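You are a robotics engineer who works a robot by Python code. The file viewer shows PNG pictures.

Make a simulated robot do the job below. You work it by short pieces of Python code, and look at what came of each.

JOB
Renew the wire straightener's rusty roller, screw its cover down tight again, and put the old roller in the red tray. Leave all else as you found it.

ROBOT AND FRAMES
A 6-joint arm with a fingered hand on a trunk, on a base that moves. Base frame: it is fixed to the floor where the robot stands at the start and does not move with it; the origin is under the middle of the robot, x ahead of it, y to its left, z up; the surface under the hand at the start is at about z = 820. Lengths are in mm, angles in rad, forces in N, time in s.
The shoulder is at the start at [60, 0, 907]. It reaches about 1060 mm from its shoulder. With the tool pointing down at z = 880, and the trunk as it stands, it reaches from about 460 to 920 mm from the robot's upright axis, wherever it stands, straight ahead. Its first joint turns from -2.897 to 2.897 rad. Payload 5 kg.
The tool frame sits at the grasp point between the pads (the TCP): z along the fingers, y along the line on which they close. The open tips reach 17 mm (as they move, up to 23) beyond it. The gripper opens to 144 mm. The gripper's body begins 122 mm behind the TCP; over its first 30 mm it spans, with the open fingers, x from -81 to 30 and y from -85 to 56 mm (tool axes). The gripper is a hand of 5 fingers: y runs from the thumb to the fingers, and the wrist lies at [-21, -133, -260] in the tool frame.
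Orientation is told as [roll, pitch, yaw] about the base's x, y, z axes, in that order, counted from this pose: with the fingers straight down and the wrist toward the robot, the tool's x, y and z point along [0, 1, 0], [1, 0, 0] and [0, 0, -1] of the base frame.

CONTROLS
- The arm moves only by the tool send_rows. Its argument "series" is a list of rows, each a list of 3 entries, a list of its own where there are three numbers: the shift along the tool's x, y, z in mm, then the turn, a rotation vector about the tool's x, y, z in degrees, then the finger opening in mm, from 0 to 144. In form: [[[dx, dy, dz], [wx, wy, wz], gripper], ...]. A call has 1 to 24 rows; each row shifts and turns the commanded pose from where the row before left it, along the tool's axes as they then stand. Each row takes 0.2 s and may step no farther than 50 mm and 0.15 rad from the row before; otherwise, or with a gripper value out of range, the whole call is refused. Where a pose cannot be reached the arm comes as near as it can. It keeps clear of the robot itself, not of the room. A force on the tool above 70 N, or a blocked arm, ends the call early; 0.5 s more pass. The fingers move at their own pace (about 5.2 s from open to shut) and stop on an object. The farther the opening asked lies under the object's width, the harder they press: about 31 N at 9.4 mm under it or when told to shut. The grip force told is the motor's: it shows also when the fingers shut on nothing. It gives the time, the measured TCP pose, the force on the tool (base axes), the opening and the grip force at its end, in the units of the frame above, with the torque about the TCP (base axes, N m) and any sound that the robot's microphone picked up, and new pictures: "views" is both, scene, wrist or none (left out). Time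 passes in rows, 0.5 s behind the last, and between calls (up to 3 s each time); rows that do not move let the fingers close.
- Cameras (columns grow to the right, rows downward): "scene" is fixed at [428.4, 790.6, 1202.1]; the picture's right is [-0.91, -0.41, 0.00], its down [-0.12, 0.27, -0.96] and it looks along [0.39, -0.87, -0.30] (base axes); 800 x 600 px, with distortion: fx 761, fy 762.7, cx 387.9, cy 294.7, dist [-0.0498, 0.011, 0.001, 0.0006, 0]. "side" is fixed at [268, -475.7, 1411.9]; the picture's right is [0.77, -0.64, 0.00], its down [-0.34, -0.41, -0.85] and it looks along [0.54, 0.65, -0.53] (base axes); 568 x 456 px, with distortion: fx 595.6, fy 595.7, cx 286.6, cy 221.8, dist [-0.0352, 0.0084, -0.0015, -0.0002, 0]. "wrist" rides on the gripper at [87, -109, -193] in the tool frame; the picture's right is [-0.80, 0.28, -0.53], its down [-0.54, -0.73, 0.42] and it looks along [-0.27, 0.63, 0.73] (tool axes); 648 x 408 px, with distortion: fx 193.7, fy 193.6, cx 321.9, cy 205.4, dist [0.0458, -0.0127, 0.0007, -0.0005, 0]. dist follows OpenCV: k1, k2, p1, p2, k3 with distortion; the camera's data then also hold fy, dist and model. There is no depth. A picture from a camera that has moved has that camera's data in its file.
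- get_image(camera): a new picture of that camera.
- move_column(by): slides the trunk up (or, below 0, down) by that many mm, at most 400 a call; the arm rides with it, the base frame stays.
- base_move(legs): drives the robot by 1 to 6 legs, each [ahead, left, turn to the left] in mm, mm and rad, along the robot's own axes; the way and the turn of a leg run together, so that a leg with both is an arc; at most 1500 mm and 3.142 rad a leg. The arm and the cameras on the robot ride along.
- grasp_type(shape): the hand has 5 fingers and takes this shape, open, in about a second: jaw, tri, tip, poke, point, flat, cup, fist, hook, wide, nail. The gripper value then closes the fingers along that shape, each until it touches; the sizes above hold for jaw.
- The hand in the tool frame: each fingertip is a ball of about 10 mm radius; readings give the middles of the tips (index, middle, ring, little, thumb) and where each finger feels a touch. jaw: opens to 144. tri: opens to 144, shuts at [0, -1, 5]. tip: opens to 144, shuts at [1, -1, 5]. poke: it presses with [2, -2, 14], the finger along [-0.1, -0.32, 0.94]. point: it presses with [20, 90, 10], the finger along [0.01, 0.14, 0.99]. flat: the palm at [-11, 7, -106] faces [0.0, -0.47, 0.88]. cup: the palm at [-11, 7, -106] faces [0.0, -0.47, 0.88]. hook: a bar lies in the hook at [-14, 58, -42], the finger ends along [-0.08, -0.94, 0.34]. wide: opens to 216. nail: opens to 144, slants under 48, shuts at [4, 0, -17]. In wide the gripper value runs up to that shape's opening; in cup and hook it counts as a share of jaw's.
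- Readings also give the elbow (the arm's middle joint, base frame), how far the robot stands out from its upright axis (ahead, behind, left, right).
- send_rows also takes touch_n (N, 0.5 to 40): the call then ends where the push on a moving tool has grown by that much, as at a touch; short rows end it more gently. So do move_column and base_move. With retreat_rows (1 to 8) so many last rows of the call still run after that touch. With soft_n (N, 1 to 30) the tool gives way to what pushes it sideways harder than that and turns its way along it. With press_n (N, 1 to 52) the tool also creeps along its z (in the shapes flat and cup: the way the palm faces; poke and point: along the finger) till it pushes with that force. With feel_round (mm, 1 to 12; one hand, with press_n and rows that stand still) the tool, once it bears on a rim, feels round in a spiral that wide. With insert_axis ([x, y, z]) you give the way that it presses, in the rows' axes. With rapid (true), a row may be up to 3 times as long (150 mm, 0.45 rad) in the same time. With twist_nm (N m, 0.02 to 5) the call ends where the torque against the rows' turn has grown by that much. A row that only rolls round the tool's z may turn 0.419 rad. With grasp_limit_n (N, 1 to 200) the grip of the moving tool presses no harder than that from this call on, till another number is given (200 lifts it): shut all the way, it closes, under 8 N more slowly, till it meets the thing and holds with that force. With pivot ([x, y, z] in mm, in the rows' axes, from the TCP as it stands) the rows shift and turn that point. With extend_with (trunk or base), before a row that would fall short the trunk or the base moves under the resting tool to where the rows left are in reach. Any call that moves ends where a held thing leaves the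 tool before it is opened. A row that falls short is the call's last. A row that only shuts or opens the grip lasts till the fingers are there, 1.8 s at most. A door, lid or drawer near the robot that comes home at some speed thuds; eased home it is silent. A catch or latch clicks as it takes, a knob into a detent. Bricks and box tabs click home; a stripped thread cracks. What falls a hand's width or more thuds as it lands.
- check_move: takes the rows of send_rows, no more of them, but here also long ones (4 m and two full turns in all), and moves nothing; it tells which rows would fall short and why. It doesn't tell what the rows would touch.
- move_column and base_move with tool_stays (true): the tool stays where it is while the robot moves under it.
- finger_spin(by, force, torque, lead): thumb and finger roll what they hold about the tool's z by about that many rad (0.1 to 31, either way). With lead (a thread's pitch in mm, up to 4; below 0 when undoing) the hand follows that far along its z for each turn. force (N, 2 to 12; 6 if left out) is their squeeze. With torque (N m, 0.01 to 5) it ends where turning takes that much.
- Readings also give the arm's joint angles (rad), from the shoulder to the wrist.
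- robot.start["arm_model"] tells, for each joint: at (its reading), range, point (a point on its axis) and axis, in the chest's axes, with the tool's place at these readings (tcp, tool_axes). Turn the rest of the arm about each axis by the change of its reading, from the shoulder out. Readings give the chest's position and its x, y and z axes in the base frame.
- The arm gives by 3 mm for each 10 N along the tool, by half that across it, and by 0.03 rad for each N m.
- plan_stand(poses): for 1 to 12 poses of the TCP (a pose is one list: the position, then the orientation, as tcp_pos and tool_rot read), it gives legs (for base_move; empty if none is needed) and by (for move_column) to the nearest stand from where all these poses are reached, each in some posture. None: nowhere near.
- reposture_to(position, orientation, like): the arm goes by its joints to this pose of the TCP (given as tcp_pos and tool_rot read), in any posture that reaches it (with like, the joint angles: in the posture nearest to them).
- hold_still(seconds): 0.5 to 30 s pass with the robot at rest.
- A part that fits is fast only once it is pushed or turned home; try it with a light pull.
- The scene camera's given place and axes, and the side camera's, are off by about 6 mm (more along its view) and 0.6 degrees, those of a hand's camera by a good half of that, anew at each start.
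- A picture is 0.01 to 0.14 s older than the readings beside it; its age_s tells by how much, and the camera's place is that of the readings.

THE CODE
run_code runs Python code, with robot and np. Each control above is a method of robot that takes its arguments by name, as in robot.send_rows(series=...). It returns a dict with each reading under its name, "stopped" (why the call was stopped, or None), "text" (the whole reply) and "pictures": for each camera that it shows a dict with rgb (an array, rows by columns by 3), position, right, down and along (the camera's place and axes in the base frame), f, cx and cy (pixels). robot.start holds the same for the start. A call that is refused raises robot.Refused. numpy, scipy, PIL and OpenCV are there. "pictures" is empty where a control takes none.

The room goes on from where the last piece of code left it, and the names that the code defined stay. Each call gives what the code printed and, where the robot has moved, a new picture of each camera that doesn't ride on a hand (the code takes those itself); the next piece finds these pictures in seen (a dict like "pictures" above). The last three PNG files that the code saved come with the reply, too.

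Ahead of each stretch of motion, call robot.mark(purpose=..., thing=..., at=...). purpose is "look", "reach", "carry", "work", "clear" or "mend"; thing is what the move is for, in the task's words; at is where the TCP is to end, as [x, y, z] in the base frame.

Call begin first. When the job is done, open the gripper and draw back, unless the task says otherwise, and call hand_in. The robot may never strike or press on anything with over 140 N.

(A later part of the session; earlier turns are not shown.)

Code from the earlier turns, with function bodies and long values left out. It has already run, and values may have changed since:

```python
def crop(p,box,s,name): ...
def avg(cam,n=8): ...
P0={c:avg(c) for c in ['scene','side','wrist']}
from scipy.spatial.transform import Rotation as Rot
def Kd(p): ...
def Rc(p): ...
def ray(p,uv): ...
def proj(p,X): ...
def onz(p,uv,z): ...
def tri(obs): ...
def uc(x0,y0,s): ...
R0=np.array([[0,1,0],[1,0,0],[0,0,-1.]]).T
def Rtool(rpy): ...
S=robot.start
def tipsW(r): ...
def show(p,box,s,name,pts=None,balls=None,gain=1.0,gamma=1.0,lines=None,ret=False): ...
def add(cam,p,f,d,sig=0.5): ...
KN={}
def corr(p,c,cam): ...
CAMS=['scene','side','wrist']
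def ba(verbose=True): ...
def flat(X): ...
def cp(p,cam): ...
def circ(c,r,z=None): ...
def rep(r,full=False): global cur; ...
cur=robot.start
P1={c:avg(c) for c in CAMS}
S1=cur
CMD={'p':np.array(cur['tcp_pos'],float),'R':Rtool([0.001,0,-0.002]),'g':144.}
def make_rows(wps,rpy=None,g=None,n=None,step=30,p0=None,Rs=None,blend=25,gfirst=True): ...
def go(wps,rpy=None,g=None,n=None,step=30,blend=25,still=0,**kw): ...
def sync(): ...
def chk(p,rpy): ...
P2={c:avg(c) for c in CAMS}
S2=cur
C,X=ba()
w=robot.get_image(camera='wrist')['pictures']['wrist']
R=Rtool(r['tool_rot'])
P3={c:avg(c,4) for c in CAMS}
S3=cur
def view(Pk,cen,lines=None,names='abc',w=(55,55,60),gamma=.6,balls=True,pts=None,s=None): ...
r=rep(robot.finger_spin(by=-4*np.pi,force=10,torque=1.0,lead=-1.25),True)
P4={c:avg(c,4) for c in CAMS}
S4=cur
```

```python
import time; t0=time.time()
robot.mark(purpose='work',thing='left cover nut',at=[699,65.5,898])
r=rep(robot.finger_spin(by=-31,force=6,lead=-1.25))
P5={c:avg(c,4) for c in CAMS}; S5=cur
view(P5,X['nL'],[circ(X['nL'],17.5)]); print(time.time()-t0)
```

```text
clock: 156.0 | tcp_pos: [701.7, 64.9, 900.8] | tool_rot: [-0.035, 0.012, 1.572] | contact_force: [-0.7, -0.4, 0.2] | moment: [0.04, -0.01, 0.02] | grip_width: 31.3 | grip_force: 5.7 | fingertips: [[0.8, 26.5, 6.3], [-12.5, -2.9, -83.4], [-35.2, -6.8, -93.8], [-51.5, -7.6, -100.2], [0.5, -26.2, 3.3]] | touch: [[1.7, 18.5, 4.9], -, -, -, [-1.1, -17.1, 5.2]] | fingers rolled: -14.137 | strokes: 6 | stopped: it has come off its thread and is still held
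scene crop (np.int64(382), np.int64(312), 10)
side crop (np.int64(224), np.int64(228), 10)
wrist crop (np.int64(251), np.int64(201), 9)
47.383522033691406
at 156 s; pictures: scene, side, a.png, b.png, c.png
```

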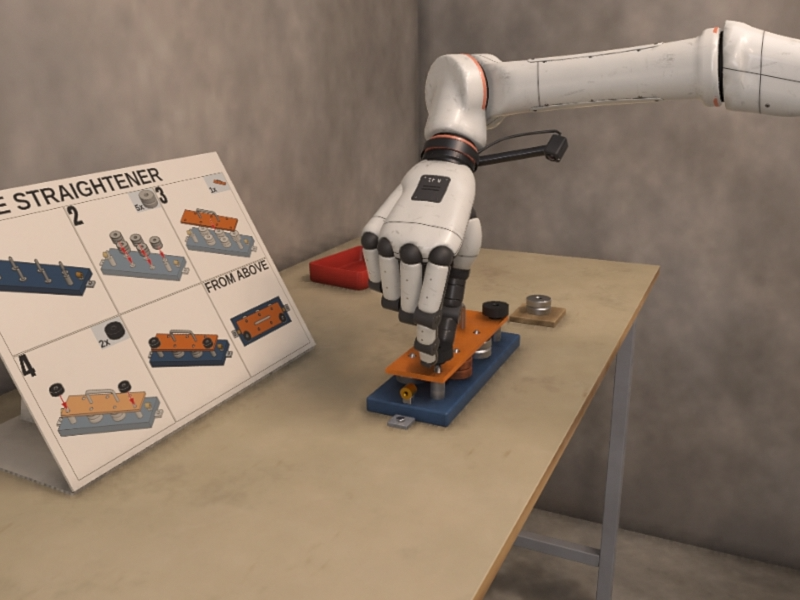

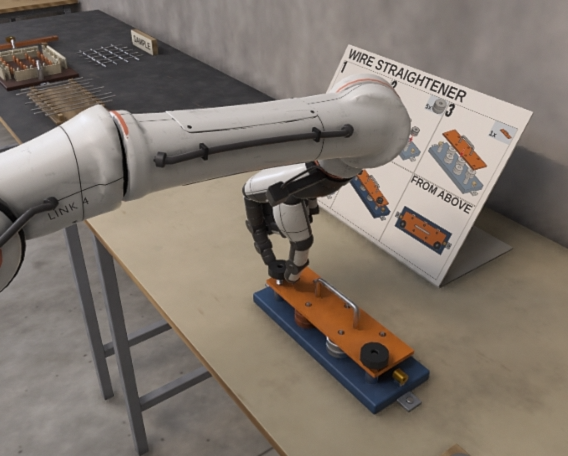

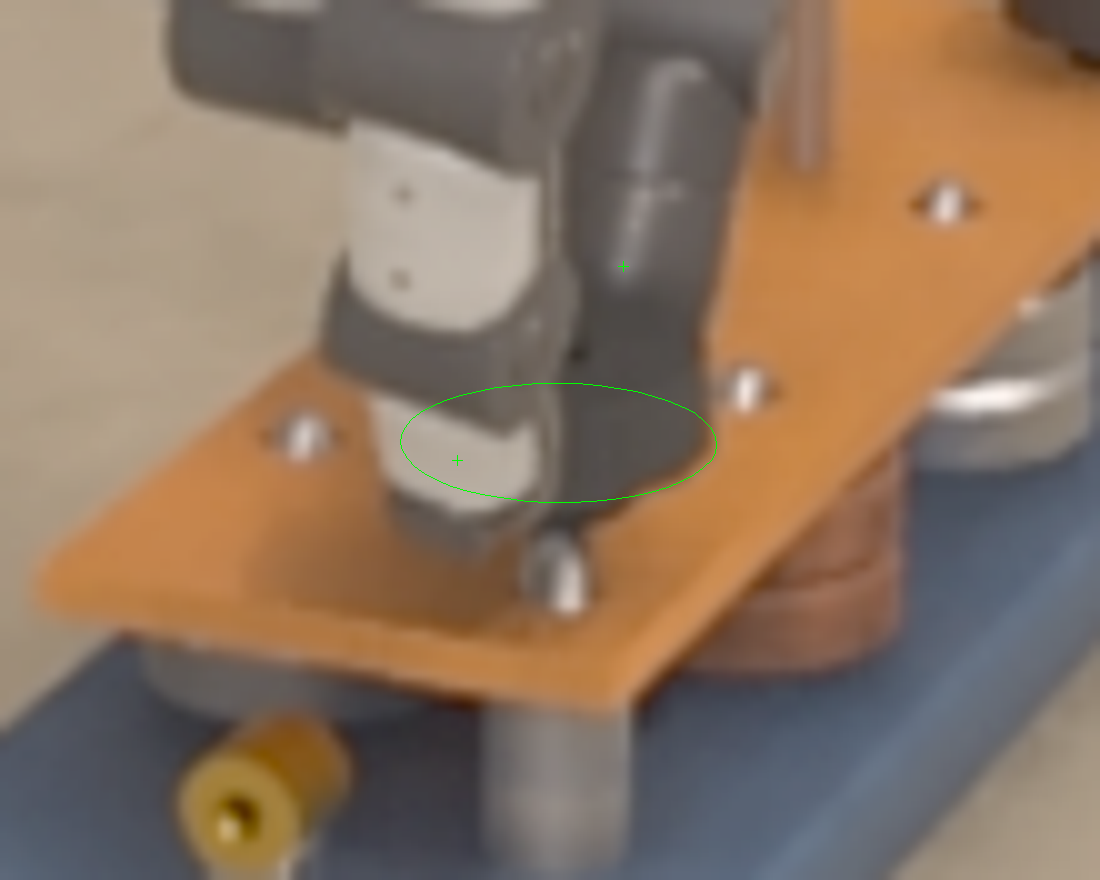

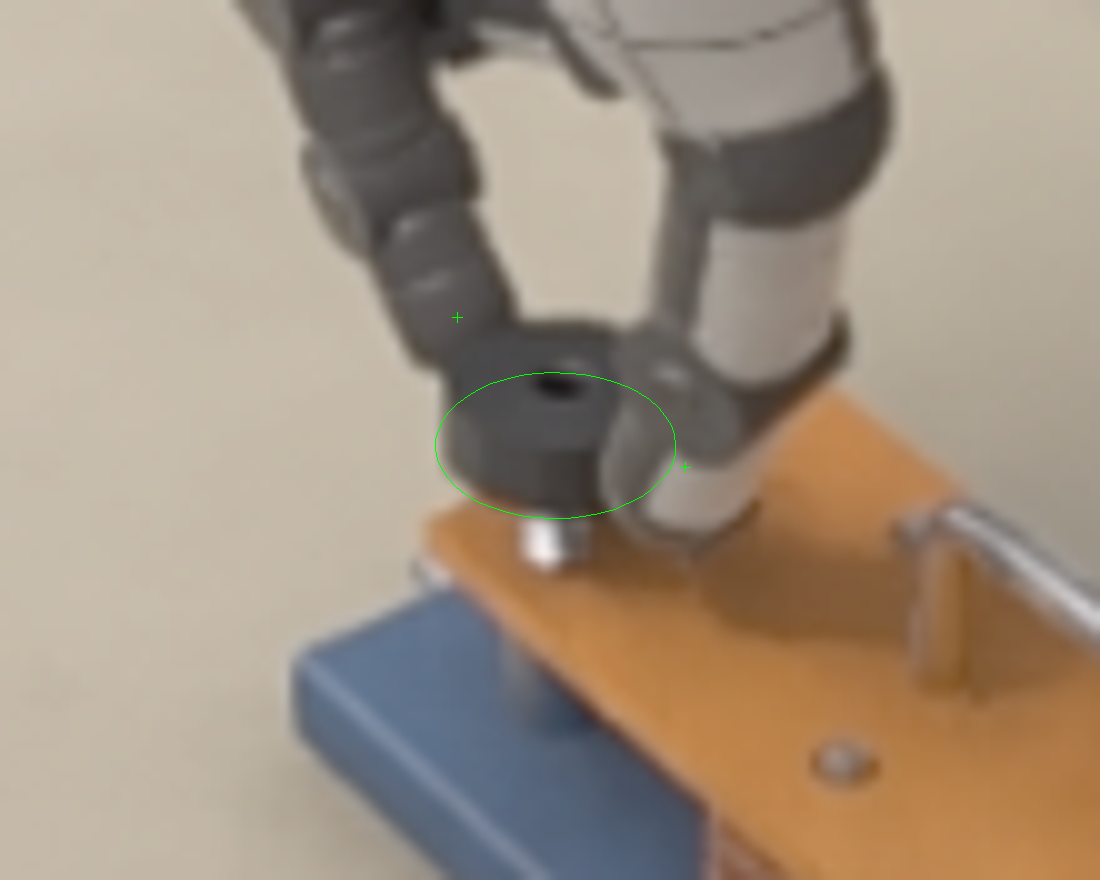

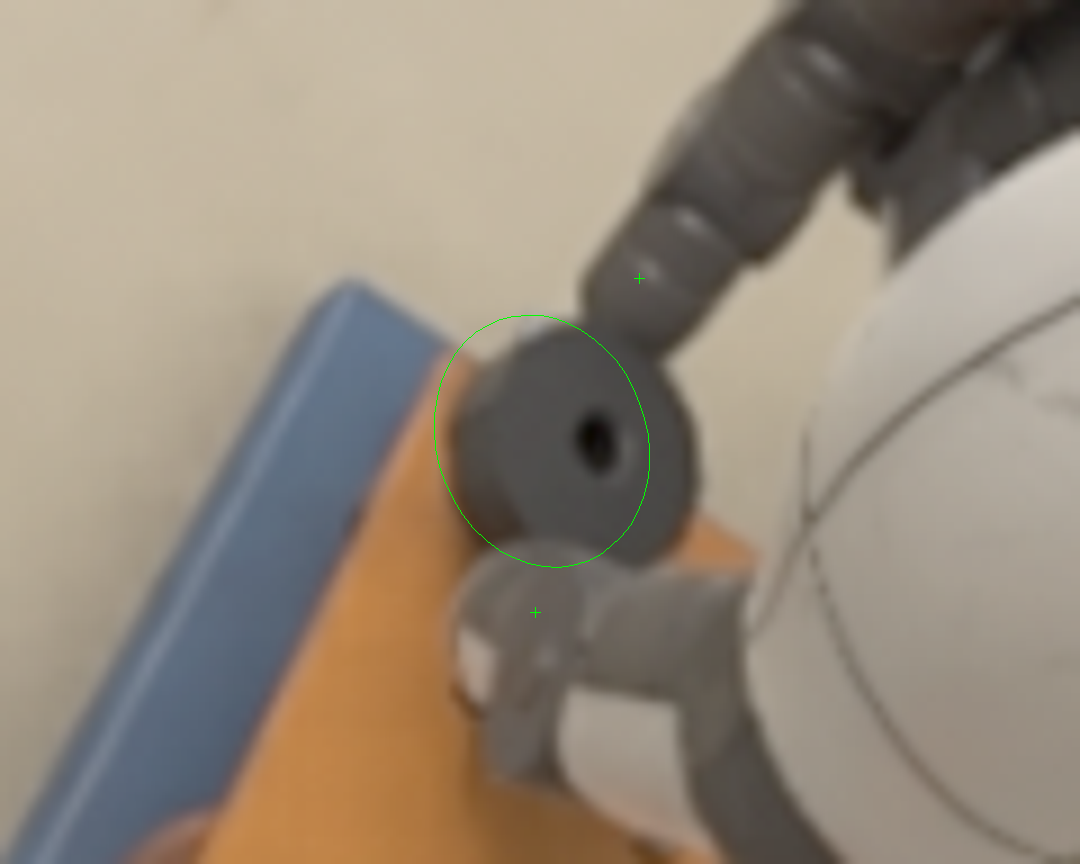

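```python
def cyl(c,ax,r,h,n=48):
    ax=np.array(ax,float)/np.linalg.norm(ax); e1=np.cross(ax,[0,1,0]); e1/=np.linalg.norm(e1); e2=np.cross(ax,e1)
    t=np.linspace(0,2*np.pi,n)[:,None]
    return np.array(c)-ax*h+r*(np.cos(t)*e1+np.sin(t)*e2)
def nutL(c,ax=(0,0,1)): return [cyl(c,ax,17.3,0),cyl(c,ax,17.3,13),cyl(c,ax,4.3,0),cyl(c,ax,10,18.3)]
h,e=tri([(cp(P5['side'],'side'),uc(224,228,10)(562,378)),(cp(P5['wrist'],'wrist'),uc(251,201,9)(604,443))]);print(h,e)
h4,e=tri([(cp(P4['side'],'side'),uc(224,228,10)(558,428)),(cp(P4['wrist'],'wrist'),uc(257,201,9)(556,438)),(cp(P4['scene'],'scene'),uc(382,312,10)(558,421))]);print(h4,e)
h3,e=tri([(cp(P3['side'],'side'),uc(224,228,10)(558,442)),(cp(P3['wrist'],'wrist'),uc(258,203,9)(548,445)),(cp(P3['scene'],'scene'),uc(382,312,10)(557,440))]);print(h3,e)
view(P5,h,nutL(h),w=(35,30,35),gamma=.45)
```

```text
[700.35  63.3  899.86] [1.4, 1.4]
[698.85  65.16 889.43] [0.7, 1.0, 0.5]
[698.94  64.77 887.19] [0.5, 0.9, 0.7]
scene crop (np.int64(402), np.int64(316), 15)
side crop (np.int64(251), np.int64(241), 18)
wrist crop (np.int64(282), np.int64(221), 15)
at 156 s; pictures: a.png, b.png, c.png
```

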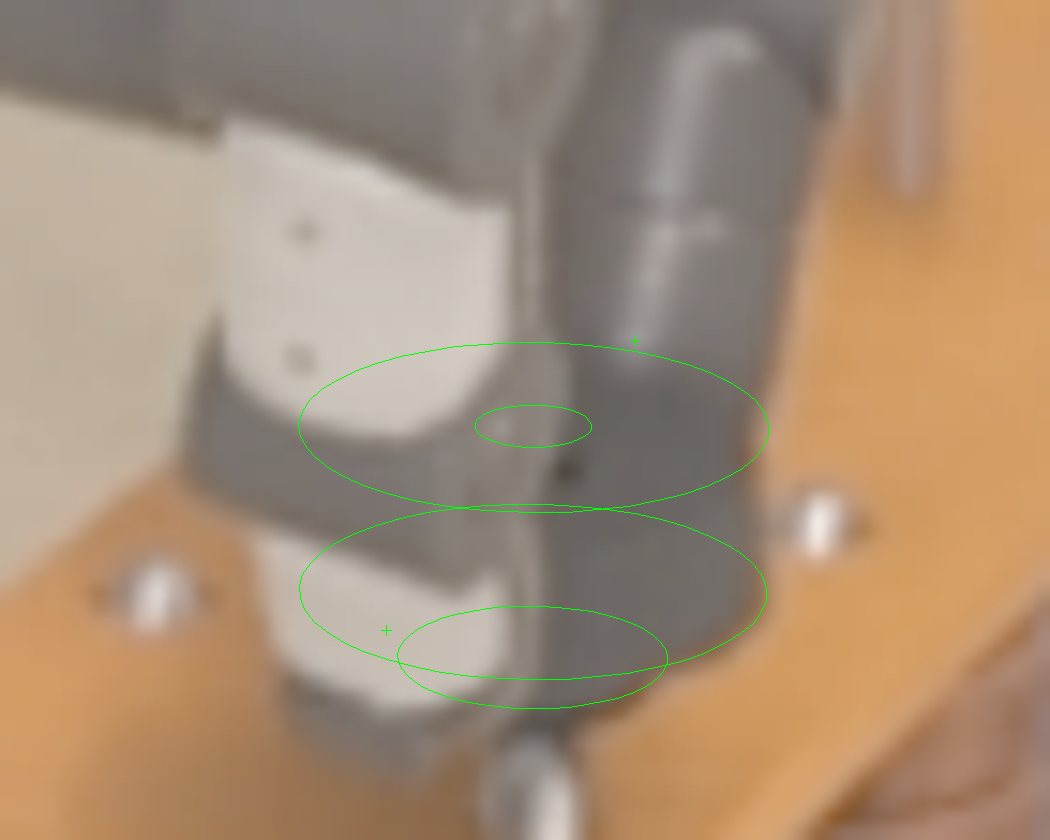

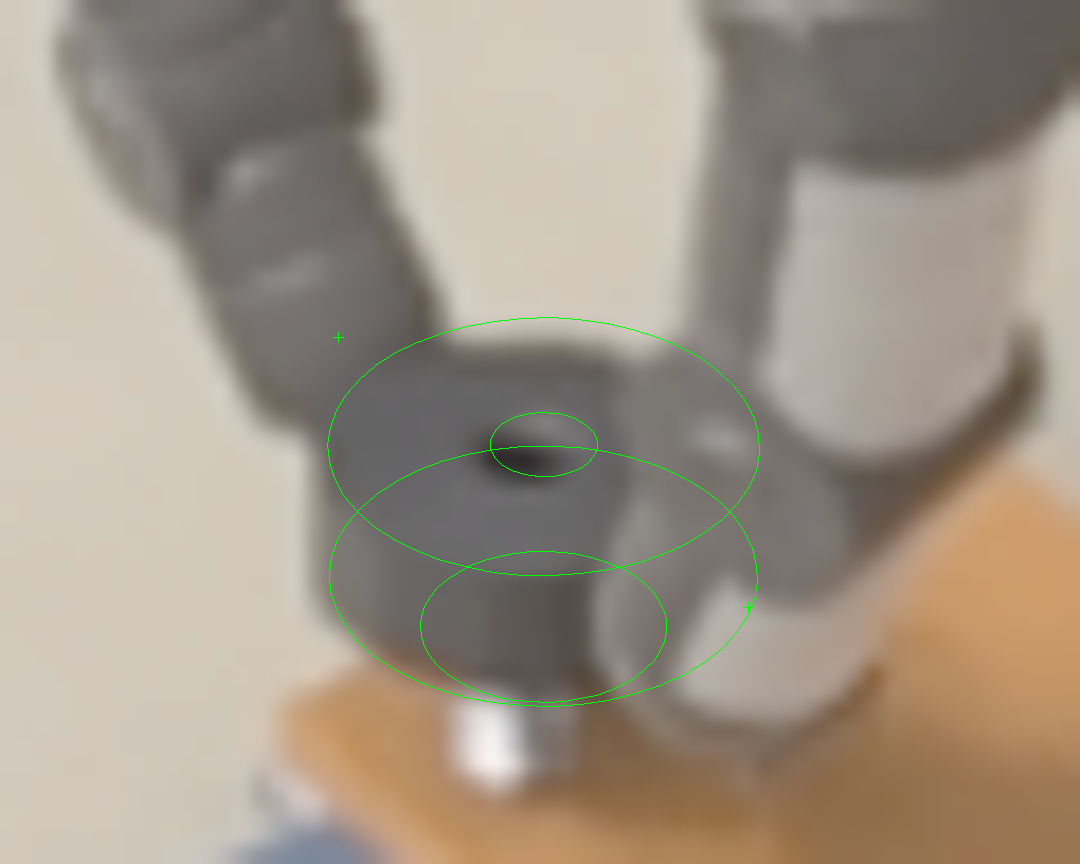

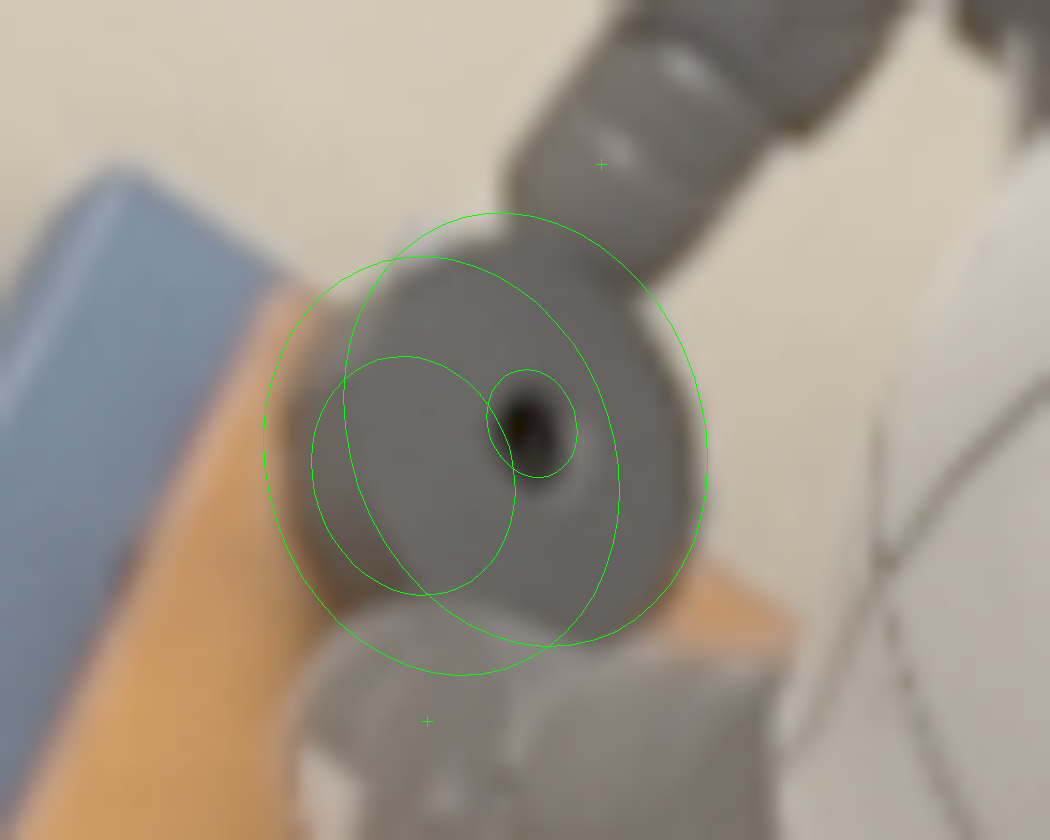

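```python
def sync(rot=False):
    CMD['p']=np.array(cur['tcp_pos'],float)
    if rot: CMD['R']=Rtool(cur['tool_rot'])
sync(True); CMD['g']=0
robot.mark(purpose='carry',thing='left cover nut',at=[615,70,842])
r=go([[700.5,65,918]],n=3,grasp_limit_n=8)
r=go([[615,70,922],[615,70,851]],rpy=[-.035,0.0,0],n=16,blend=45)
P6={c:avg(c,4) for c in CAMS}; S6=cur
h=np.array(cur['tcp_pos'])+[0,0,-2.3]
view(P6,h,nutL(h),w=(45,40,45),gamma=.5)
```

```text
clock: 157.0 | tcp_pos: [697.7, 64.4, 919.6] | tool_rot: [-0.04, 0.015, 1.572] | contact_force: [-0.2, 0.2, -0.4] | moment: [-0.01, -0.02, 0.0] | grip_width: 29.4 | grip_force: 7.8 | fingertips: [[0.1, 26.9, 6.6], [-12.5, -2.9, -83.4], [-35.5, -6.3, -93.0], [-53.0, -6.5, -100.7], [0.5, -26.2, 3.3]] | touch: [[1.4, 18.0, 4.3], -, -, -, [-0.5, -16.9, 4.5]] | joints allow a turn about the tool's z of: [3.665, -0.349]
cmd [700.5  65.  918. ]
clock: 160.5 | tcp_pos: [613.5, 71.6, 853.2] | tool_rot: [-0.038, -0.004, -0.001] | contact_force: [0.4, -0.3, 0.1] | moment: [-0.05, -0.01, 0.01] | grip_width: 29.2 | grip_force: 7.8 | fingertips: [[0.1, 26.9, 6.6], [-12.5, -2.9, -83.4], [-35.5, -6.3, -93.0], [-53.0, -6.5, -100.7], [0.5, -26.2, 3.3]] | touch: [[1.0, 17.9, 4.8], -, -, -, [-0.2, -17.0, 4.5]] | joints allow a turn about the tool's z of: [2.793, 0.0]
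cmd [615.  70. 851.]
scene crop (np.int64(465), np.int64(364), 12)
side crop (np.int64(189), np.int64(281), 13)
wrist crop (np.int64(274), np.int64(212), 12)
at 161 s; pictures: scene, side, a.png, b.png, c.png
```

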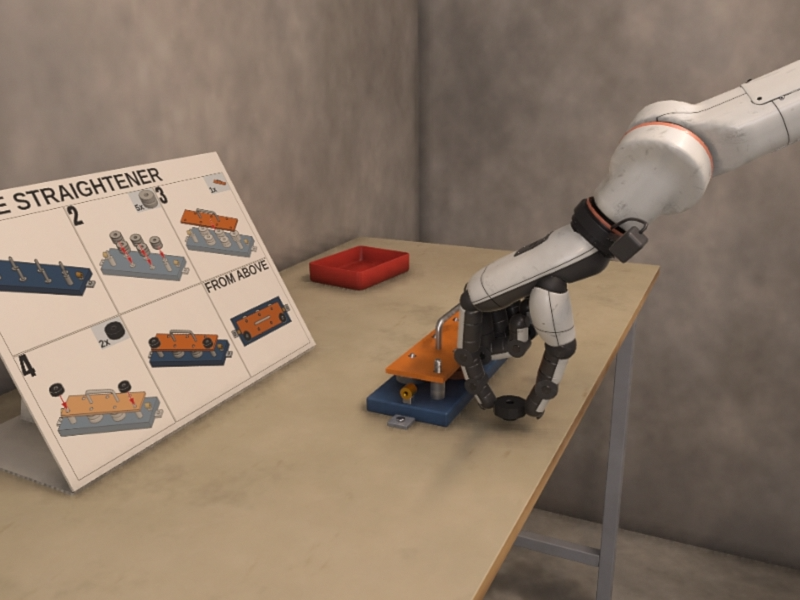

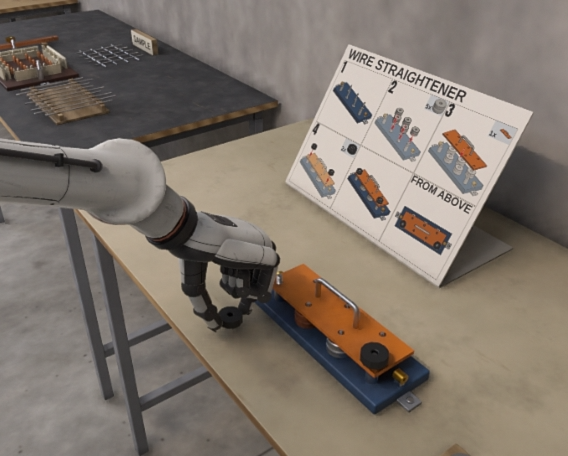

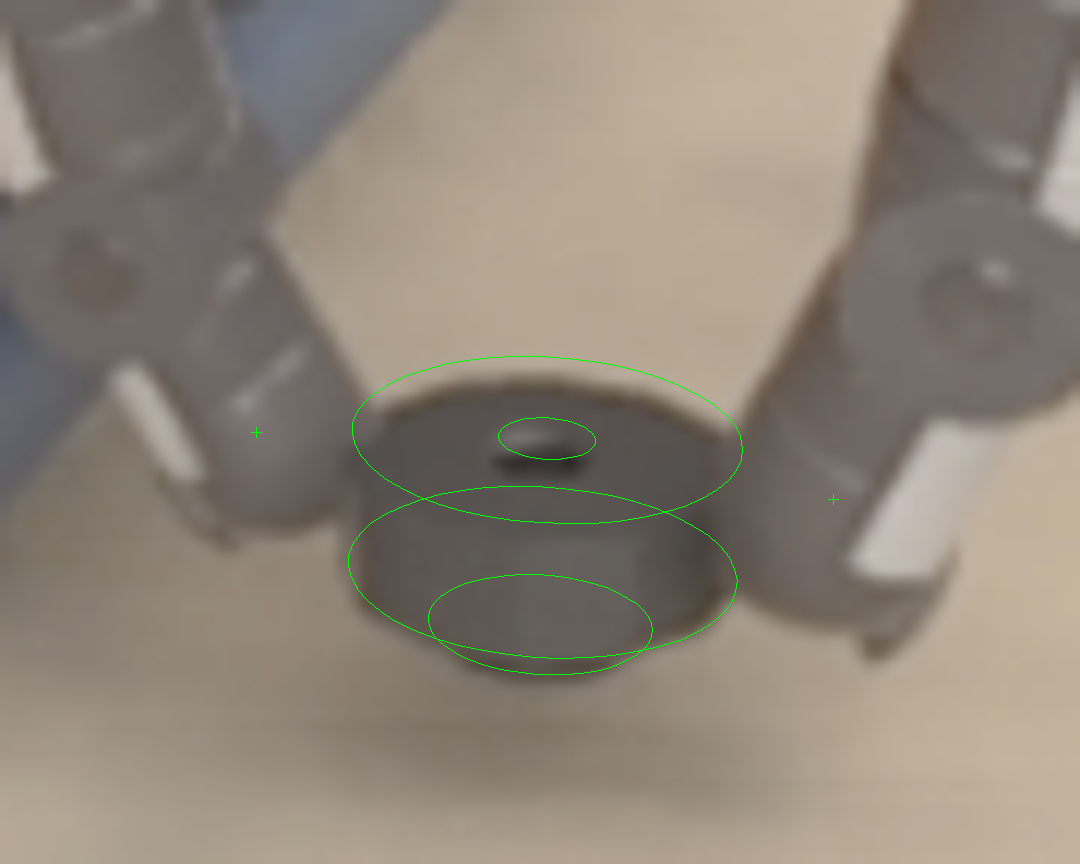

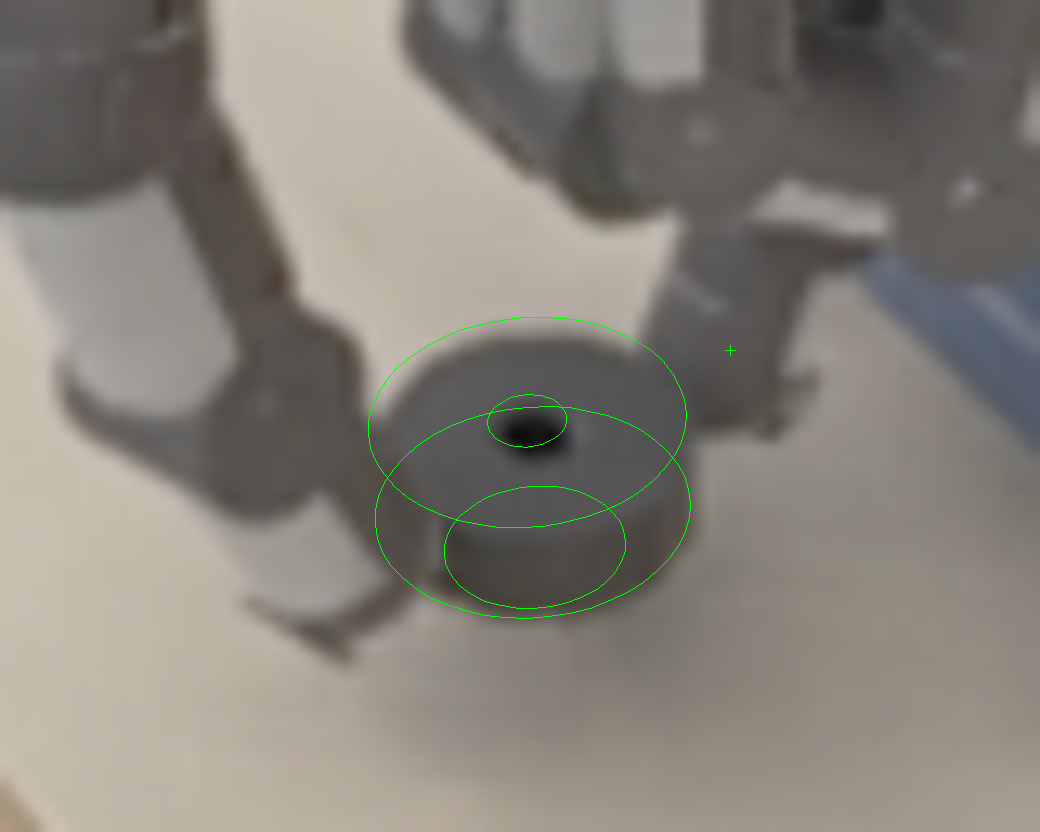

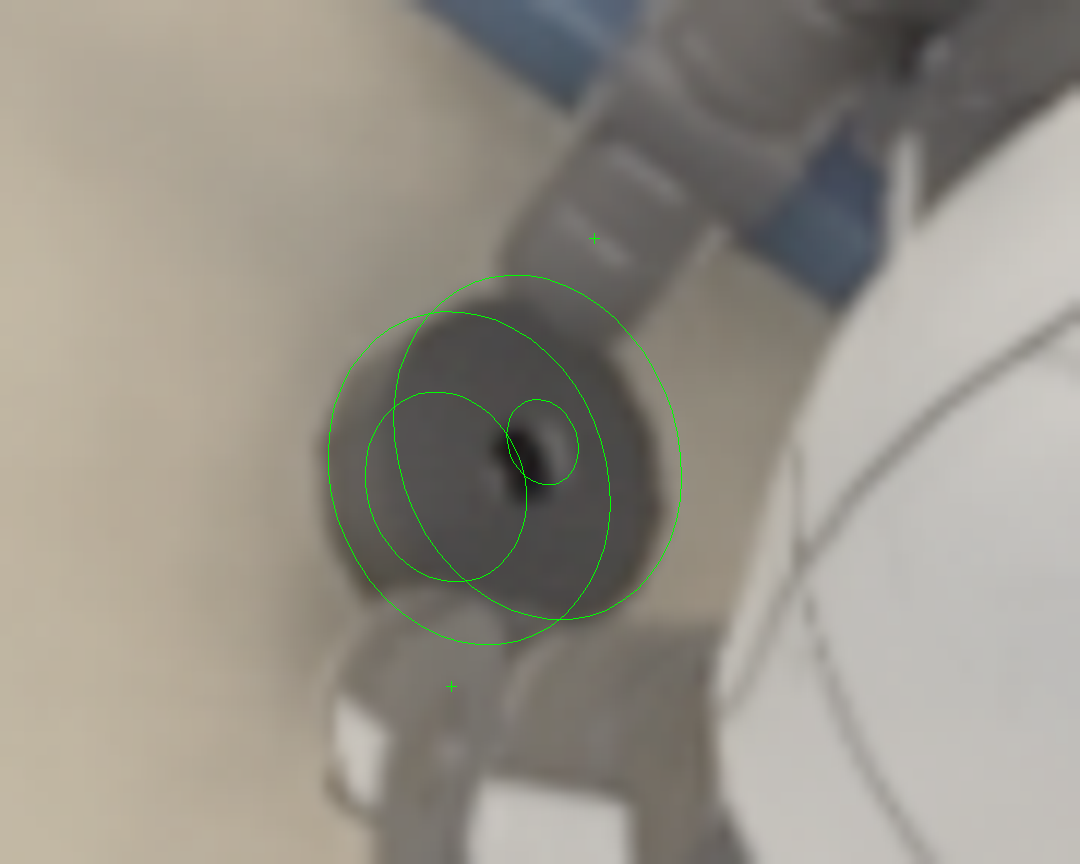

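```python
print(cur['joint angles'])
r=go([[615,70,838]],n=5,touch_n=2)
print(cur['joint angles'])
```

```text
[-0.138, -0.005, 0.0, 2.039, -0.387, 0.55, 0.169]
STOPPED stopped in row 5: the force on the tool changed by as much as was asked; the commanded pose now lies on the row's line, as far along as the tool got
clock: 162.2 | tcp_pos: [612.8, 71.0, 841.7] | tool_rot: [-0.04, -0.006, 0.001] | contact_force: [-0.2, 0.2, 1.1] | moment: [-0.01, 0.0, 0.01] | grip_width: 29.1 | grip_force: 7.9 | fingertips: [[0.1, 26.9, 6.6], [-12.5, -2.9, -83.4], [-35.5, -6.3, -93.0], [-53.0, -6.5, -100.7], [0.5, -26.2, 3.3]] | touch: [[1.1, 18.3, 6.3], -, -, -, [-1.3, -17.2, 4.0]] | joints allow a turn about the tool's z of: [3.84, 0.0] | stopped in row 5: the force on the tool changed by as much as was asked; the commanded pose now lies on the row's line, as far along as the tool got
cmd [612.8  71.  841.7]
[-0.14, 0.007, 0.0, 2.054, -0.396, 0.52, 0.192]
at 162 s; pictures: scene, side
```

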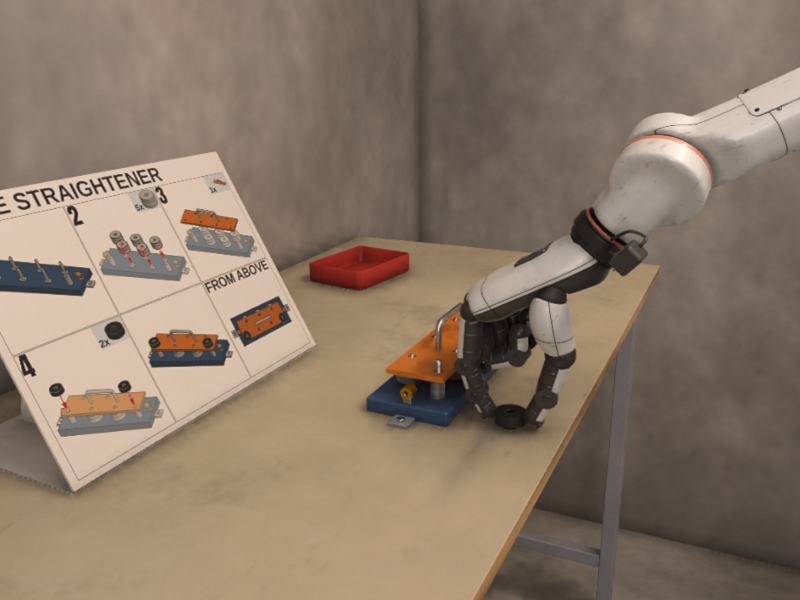

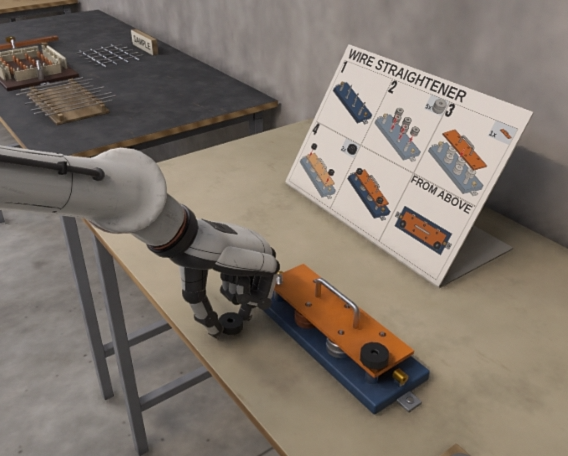

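```python
NUTL_SET=np.array(cur['tcp_pos'])
sync(True)
robot.mark(purpose='clear',thing='left cover nut',at=[613,71,842])
r=go([CMD['p']],g=52,n=1)
robot.mark(purpose='reach',thing='right cover nut',at=[691.6,-133.6,889])
r=go([[613,71,940],[691.6,-133.6,945],[691.6,-133.6,903]],rpy=[0,0,0],g=52,n=16,blend=55)
P7={c:avg(c,6) for c in CAMS}; S7=cur
view(P7,X['nR'],nutL(X['nR']),w=(45,55,55),gamma=.55,pts=[X[k] for k in ['cFR','cNR','pFR','pNR']])
```

```text
clock: 163.9 | tcp_pos: [612.9, 70.9, 841.6] | tool_rot: [-0.04, -0.006, 0.001] | contact_force: [0.5, 0.5, -0.5] | mean force: [0.08, -0.27, 0.2] | moment: [-0.02, -0.02, 0.01] | grip_width: 50.1 | grip_force: 0.0 | fingertips: [[1.1, 36.0, 5.3], [-12.8, -5.6, -66.4], [-36.3, -8.5, -80.8], [-52.7, -11.8, -88.9], [0.1, -37.6, 5.1]] | joints allow a turn about the tool's z of: [3.84, 0.0]
cmd [612.8  71.  841.7]
clock: 167.8 | tcp_pos: [692.4, -136.7, 902.6] | tool_rot: [0.004, -0.002, 0.005] | contact_force: [0.4, -0.4, 1.0] | moment: [0.01, 0.02, -0.01] | grip_width: 50.1 | grip_force: 0.1 | fingertips: [[1.1, 36.0, 5.3], [-12.8, -5.6, -66.4], [-35.7, -10.3, -79.1], [-50.9, -11.9, -88.3], [0.1, -37.6, 5.1]] | joints allow a turn about the tool's z of: [2.269, -1.571]
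cmd [ 691.6 -133.6  903. ]
scene crop (np.int64(450), np.int64(268), 12)
side crop (np.int64(319), np.int64(307), 10)
wrist crop (np.int64(254), np.int64(208), 10)
at 168 s; pictures: scene, side, a.png, b.png, c.png
```

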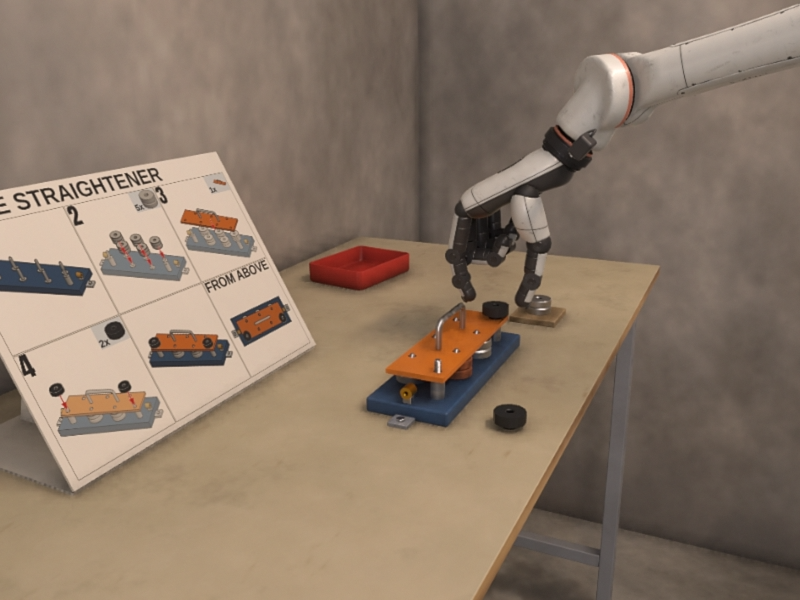

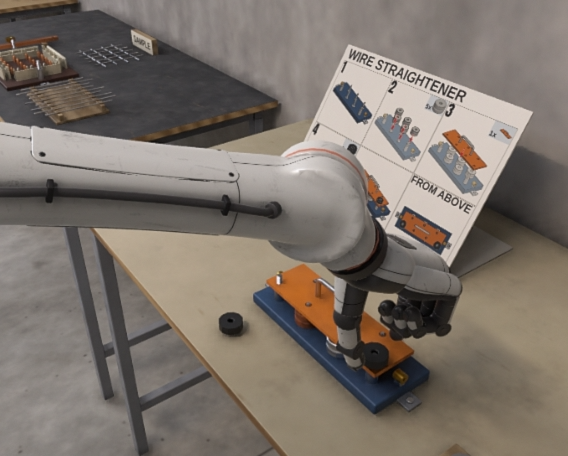

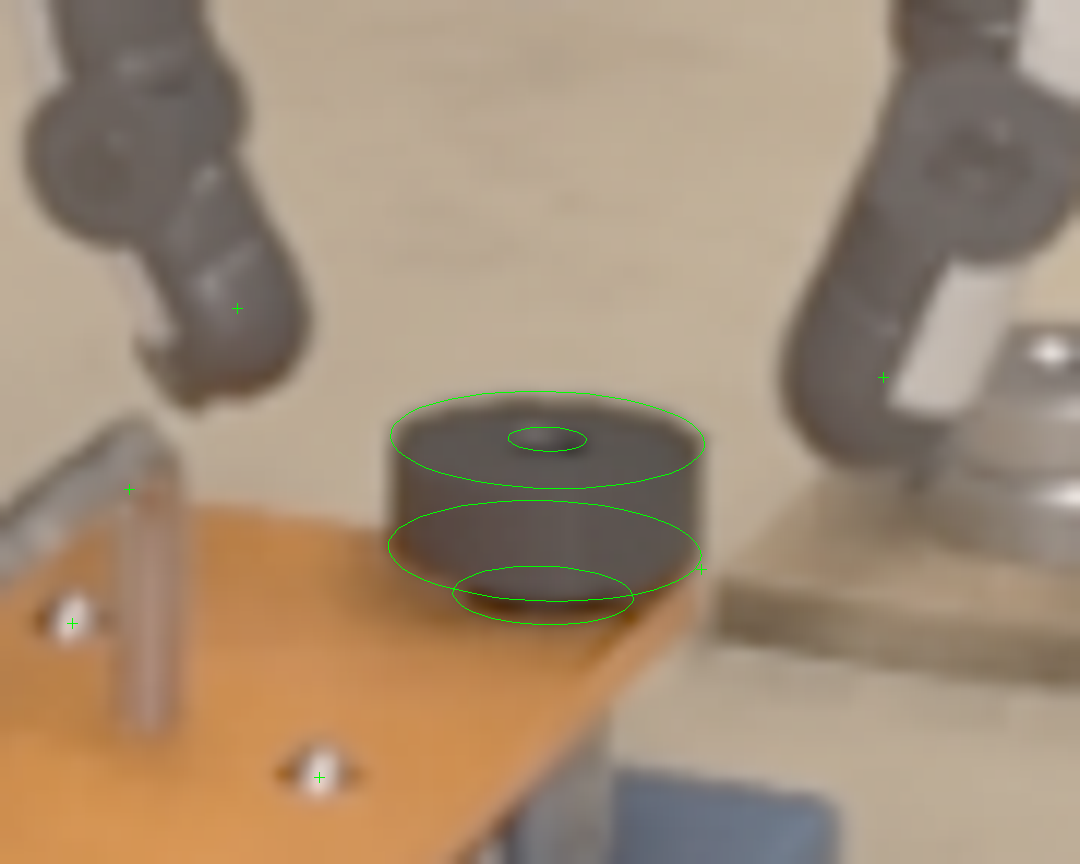

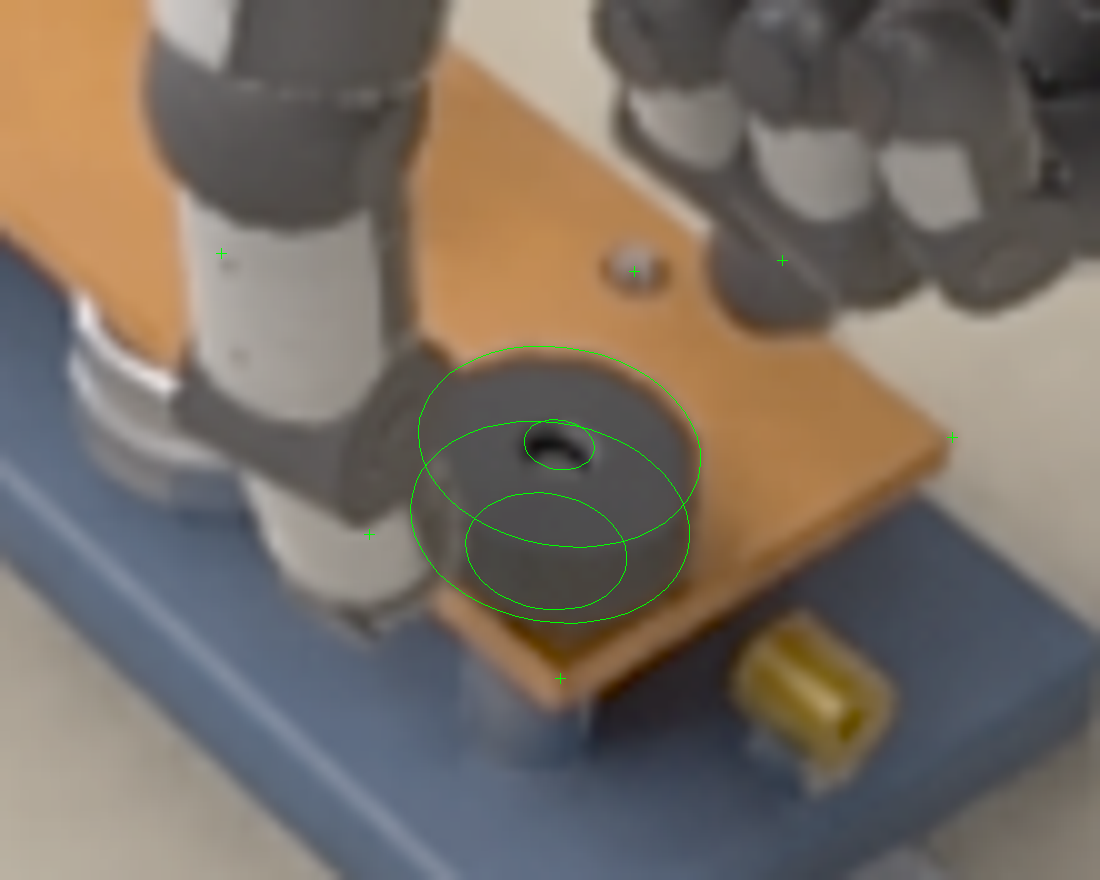

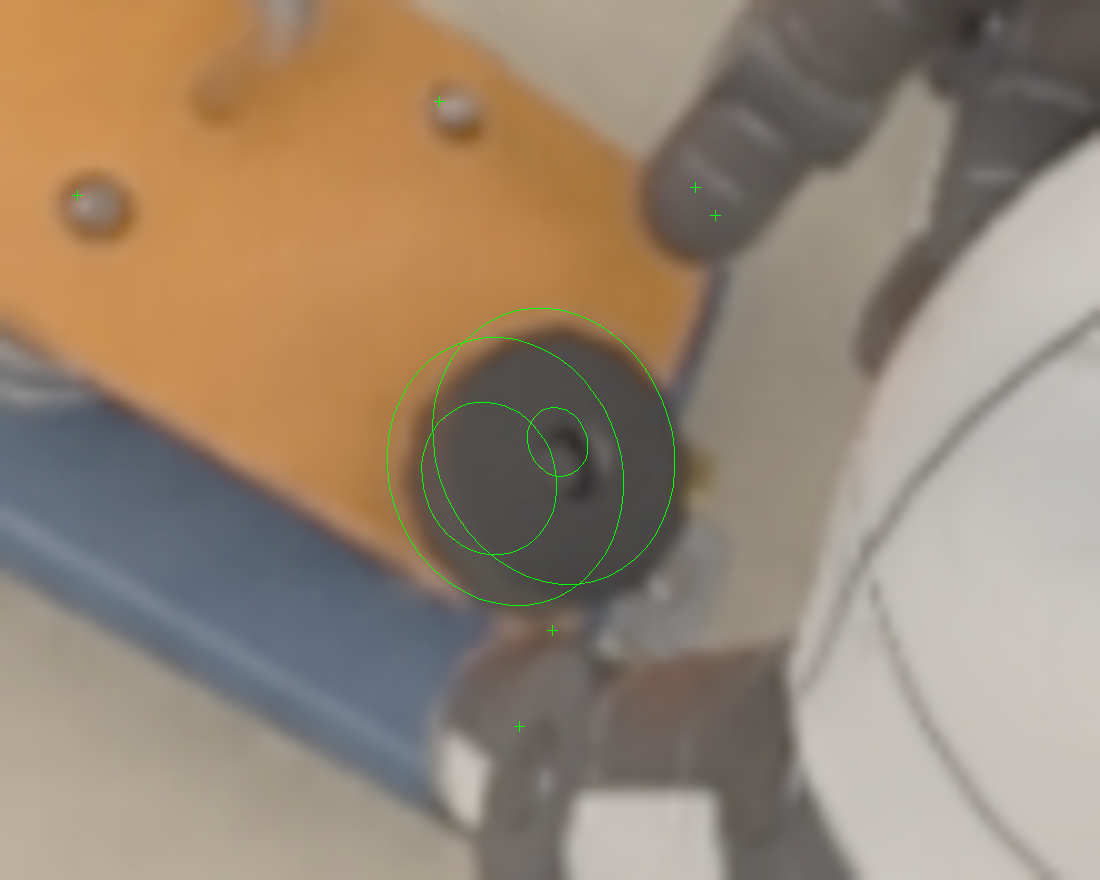

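```python
for Pk,Sk in [(P0,S),(P1,S1),(P2,S2),(P3,S3),(P4,S4),(P5,S5),(P6,S6),(P7,S7)]:
    R=Rtool(Sk['tool_rot']); print(R.T@(Pk['wrist']['position']-Sk['tcp_pos']),np.degrees(Rot.from_matrix(Rc(Pk['wrist'])@R).as_rotvec()),Sk['chest position'],Sk['robot x, y, heading'])
AM=robot.start['arm_model']
def fk(r):
    R=np.eye(3);t=np.zeros(3)
    for q,q0,p,a in zip(r['joint angles'],AM['at'],AM['point'],AM['axis']):
        a=np.array(a);p=np.array(p)
        if np.linalg.norm(a)==0: continue
        Rj=Rot.from_rotvec(a/np.linalg.norm(a)*(q-q0)).as_matrix()
        t=t+R@(p-Rj@p); R=R@Rj
    A=np.array(r['chest axes']).T
    return A@(R@np.array(AM['tcp'])+t)+r['chest position'],A@R@np.array(AM['tool_axes']).T
for Pk,Sk in [(P0,S),(P1,S1),(P2,S2),(P3,S3),(P4,S4),(P5,S5),(P6,S6),(P7,S7)]:
    p,R=fk(Sk); print(p-Sk['tcp_pos'],R.T@(Pk['wrist']['position']-p))
```

```text
[  87.68 -109.29 -195.13] [  35.18  -45.81 -142.06] [0.1, 0.6, 907.2] [0.1, -3.4, 0.006]
[  87.37 -109.46 -195.2 ] [  35.08  -45.88 -142.03] [-0.0, 0.6, 907.2] [0.1, -3.4, 0.006]
[  87.69 -107.69 -193.6 ] [  35.09  -45.84 -142.16] [0.6, 0.7, 907.2] [0.1, -3.4, 0.006]
[  87.78 -109.12 -192.96] [  35.16  -45.88 -142.23] [0.5, 0.1, 906.7] [0.1, -3.4, 0.006]
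[  85.82 -108.31 -193.48] [  34.94  -45.8  -142.31] [0.5, 0.2, 906.7] [0.1, -3.4, 0.006]
[  87.28 -110.29 -194.46] [  35.13  -45.8  -142.11] [0.9, -0.0, 906.7] [0.1, -3.4, 0.006]
[  86.65 -110.14 -192.27] [  34.85  -46.   -142.18] [0.2, 0.3, 906.7] [0.1, -3.4, 0.006]
[  87.63 -108.68 -195.07] [  35.28  -45.81 -142.28] [0.5, -0.3, 906.7] [0.1, -3.4, 0.006]
[-0.59 -0.83  1.42] [  88.14 -108.36 -194.07]
[-0.6  -0.42  1.34] [  87.83 -108.32 -194.15]
[-0.   -0.38 -0.09] [  87.99 -107.58 -193.79]
[-1.   -0.08 -0.68] [  87.57 -108.05 -193.81]
[-0.03 -2.14  0.25] [  88.14 -108.68 -192.98]
[-1.85 -1.17  0.2 ] [  85.21 -109.12 -194.32]
[-0.63 -1.53 -0.76] [  88.68 -108.9  -193.19]
[-0.56 -0.14  0.93] [  87.48 -108.03 -194.31]
at 168 s; pictures: none, as the robot has not moved
```

```python
ALL=[(P0,S),(P1,S1),(P2,S2),(P3,S3),(P4,S4),(P5,S5),(P6,S6),(P7,S7)]
MP=np.mean([Rtool(Sk['tool_rot']).T@(Pk['wrist']['position']-Sk['tcp_pos']) for Pk,Sk in ALL],0)
MR=Rot.from_matrix([Rc(Pk['wrist'])@Rtool(Sk['tool_rot']) for Pk,Sk in ALL]).mean().as_matrix()
def pose(w=None):
    if w is None: w=robot.get_image(camera='wrist')['pictures']['wrist']
    R=Rc(w).T@MR; return w['position']-R@MP,R
def rpy_of(R): return Rot.from_matrix(R@R0.T).as_euler('xyz')
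def tipsP(Pk,Sk):
    p,R=pose(Pk['wrist']); return p+np.array(Sk['fingertips'])@R.T
for Pk,Sk in ALL: print(pose(Pk['wrist'])[0],Sk['tcp_pos'],rpy_of(pose(Pk['wrist'])[1]).round(3).tolist())
for i,n in enumerate(['i0','m0','r0','l0','t0']): KN[n]=tipsP(P0,S)[i]
for k,(Pk,Sk) in {2:(P2,S2),6:(P6,S6),7:(P7,S7)}.items():
    KN['i%d'%k],KN['t%d'%k]=tipsP(Pk,Sk)[[0,4]]
add('scene',P7['scene'],uc(450,268,12),{'i7':(233,320),'t7':(880,375)},.7)
add('side',P7['side'],uc(319,307,10),{'i7':(780,264)},.7)
add('wrist',P7['wrist'],uc(254,208,10),{'i7':(705,198)},.7)
add('wrist',P7['wrist'],uc(254,208,10),{'pNR':(96,207),'pFR':(456,113),'nR':(575,460)},.5)
add('scene',P6['scene'],uc(465,364,12),{'h6':(543,454)},.5)
add('side',P6['side'],uc(189,281,13),{'h6':(536,427)},.5)
add('wrist',P6['wrist'],uc(274,212,12),{'h6':(530,461)},.5)
C,X=ba()
show(cp(P7['wrist'],'wrist'),(100,100,400,330),4,'c.png',pts=[X[k] for k in X if k[0] in 'cpn' or k[:2]=='tb'])
```

```text
[538.51  20.1  962.35] [538.6, 19.9, 961.1] [0.0, 0.0, 0.0]
[538.42  20.14 962.48] [538.5, 19.9, 961.2] [-0.001, -0.0, -0.001]
[700.02  66.34 911.28] [698.6, 65.9, 911.7] [-0.0, 0.0, -0.001]
[702.39  64.95 886.52] [702.4, 64.6, 887.5] [0.001, -0.006, -0.002]
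[698.78  64.58 889.06] [698.3, 65.7, 889.9] [-0.026, -0.01, -0.001]
[701.78  63.71 901.3 ] [701.7, 64.9, 900.8] [-0.036, 0.013, 1.573]
[612.79  71.71 851.27] [613.5, 71.6, 853.2] [-0.035, -0.005, 0.0]
[ 692.6  -136.92  903.78] [692.4, -136.7, 902.6] [0.003, -0.002, 0.002]
scene [ -6.27   0.44 -17.6 ] [0.2, 0.21, -0.74]
side [ 3.78 -2.65 -5.65] [0.22, 0.26, 0.51]
wrist [ 0.38 -3.86 -0.56] [0.09, -0.04, -0.24]
BBL [951.73 364.04 824.13] [1.62 1.26 1.17]
BBR [927.05 -56.87 824.12] [1.26 1.14 1.16]
BTR [1077.88  -65.73 1084.39] [1.67 1.27 1.24]
G1 [1011.23  217.3   944.57] [1.59 1.21 1.12]
G2 [1004.13   82.04  944.65] [1.39 1.15 1.12]
G3 [954.13 354.79 830.61] [1.66 1.3  1.17]
G4 [945.76 221.28 831.14] [1.39 1.16 1.13]
G5 [938.11  86.57 831.2 ] [1.26 1.09 1.13]
G6 [930.33 -47.44 830.65] [1.28 1.13 1.16]
N2 [1006.25  232.95  932.39] [1.57 1.2  1.16]
N3 [996.   328.12 905.21] [1.68 1.26 1.2 ]
N4 [978.17 257.46 882.59] [1.54 1.19 1.18]
cFL [758.03  79.98 868.51] [0.68 0.72 0.67]
cFR [ 747.22 -153.55  868.73] [1.14 1.05 0.69]
cNL [685.95  84.05 868.74] [0.67 0.77 0.64]
cNR [ 677.99 -150.61  868.57] [0.71 0.89 0.65]
h6 [614.14  72.08 849.28] [0.63 0.83 0.73]
nL [700.05  66.3  887.26] [0.57 0.65 0.59]
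nR [ 691.78 -135.17  887.31] [0.65 0.72 0.61]
pFL [744.22  34.22 868.72] [0.67 0.73 0.62]
pFM [741.33 -35.85 868.73] [1.13 1.11 0.69]
pFR [ 737.99 -106.83  868.87] [0.7  0.79 0.65]
pNL [700.53   0.87 868.9 ] [0.63 0.86 0.62]
pNR [697.58 -69.86 868.82] [0.61 0.74 0.62]
tb1 [714.4  123.06 824.4 ] [0.84 0.95 0.99]
tb2 [738.21 121.58 823.24] [0.87 0.93 1.01]
res wrist BBR [1.11 1.52]
res wrist G6 [0.62 2.4 ]
res scene i7 [ 0.71 -1.81]
res wrist h6 [ 0.68 -1.56]
at 168 s; pictures: c.png
```

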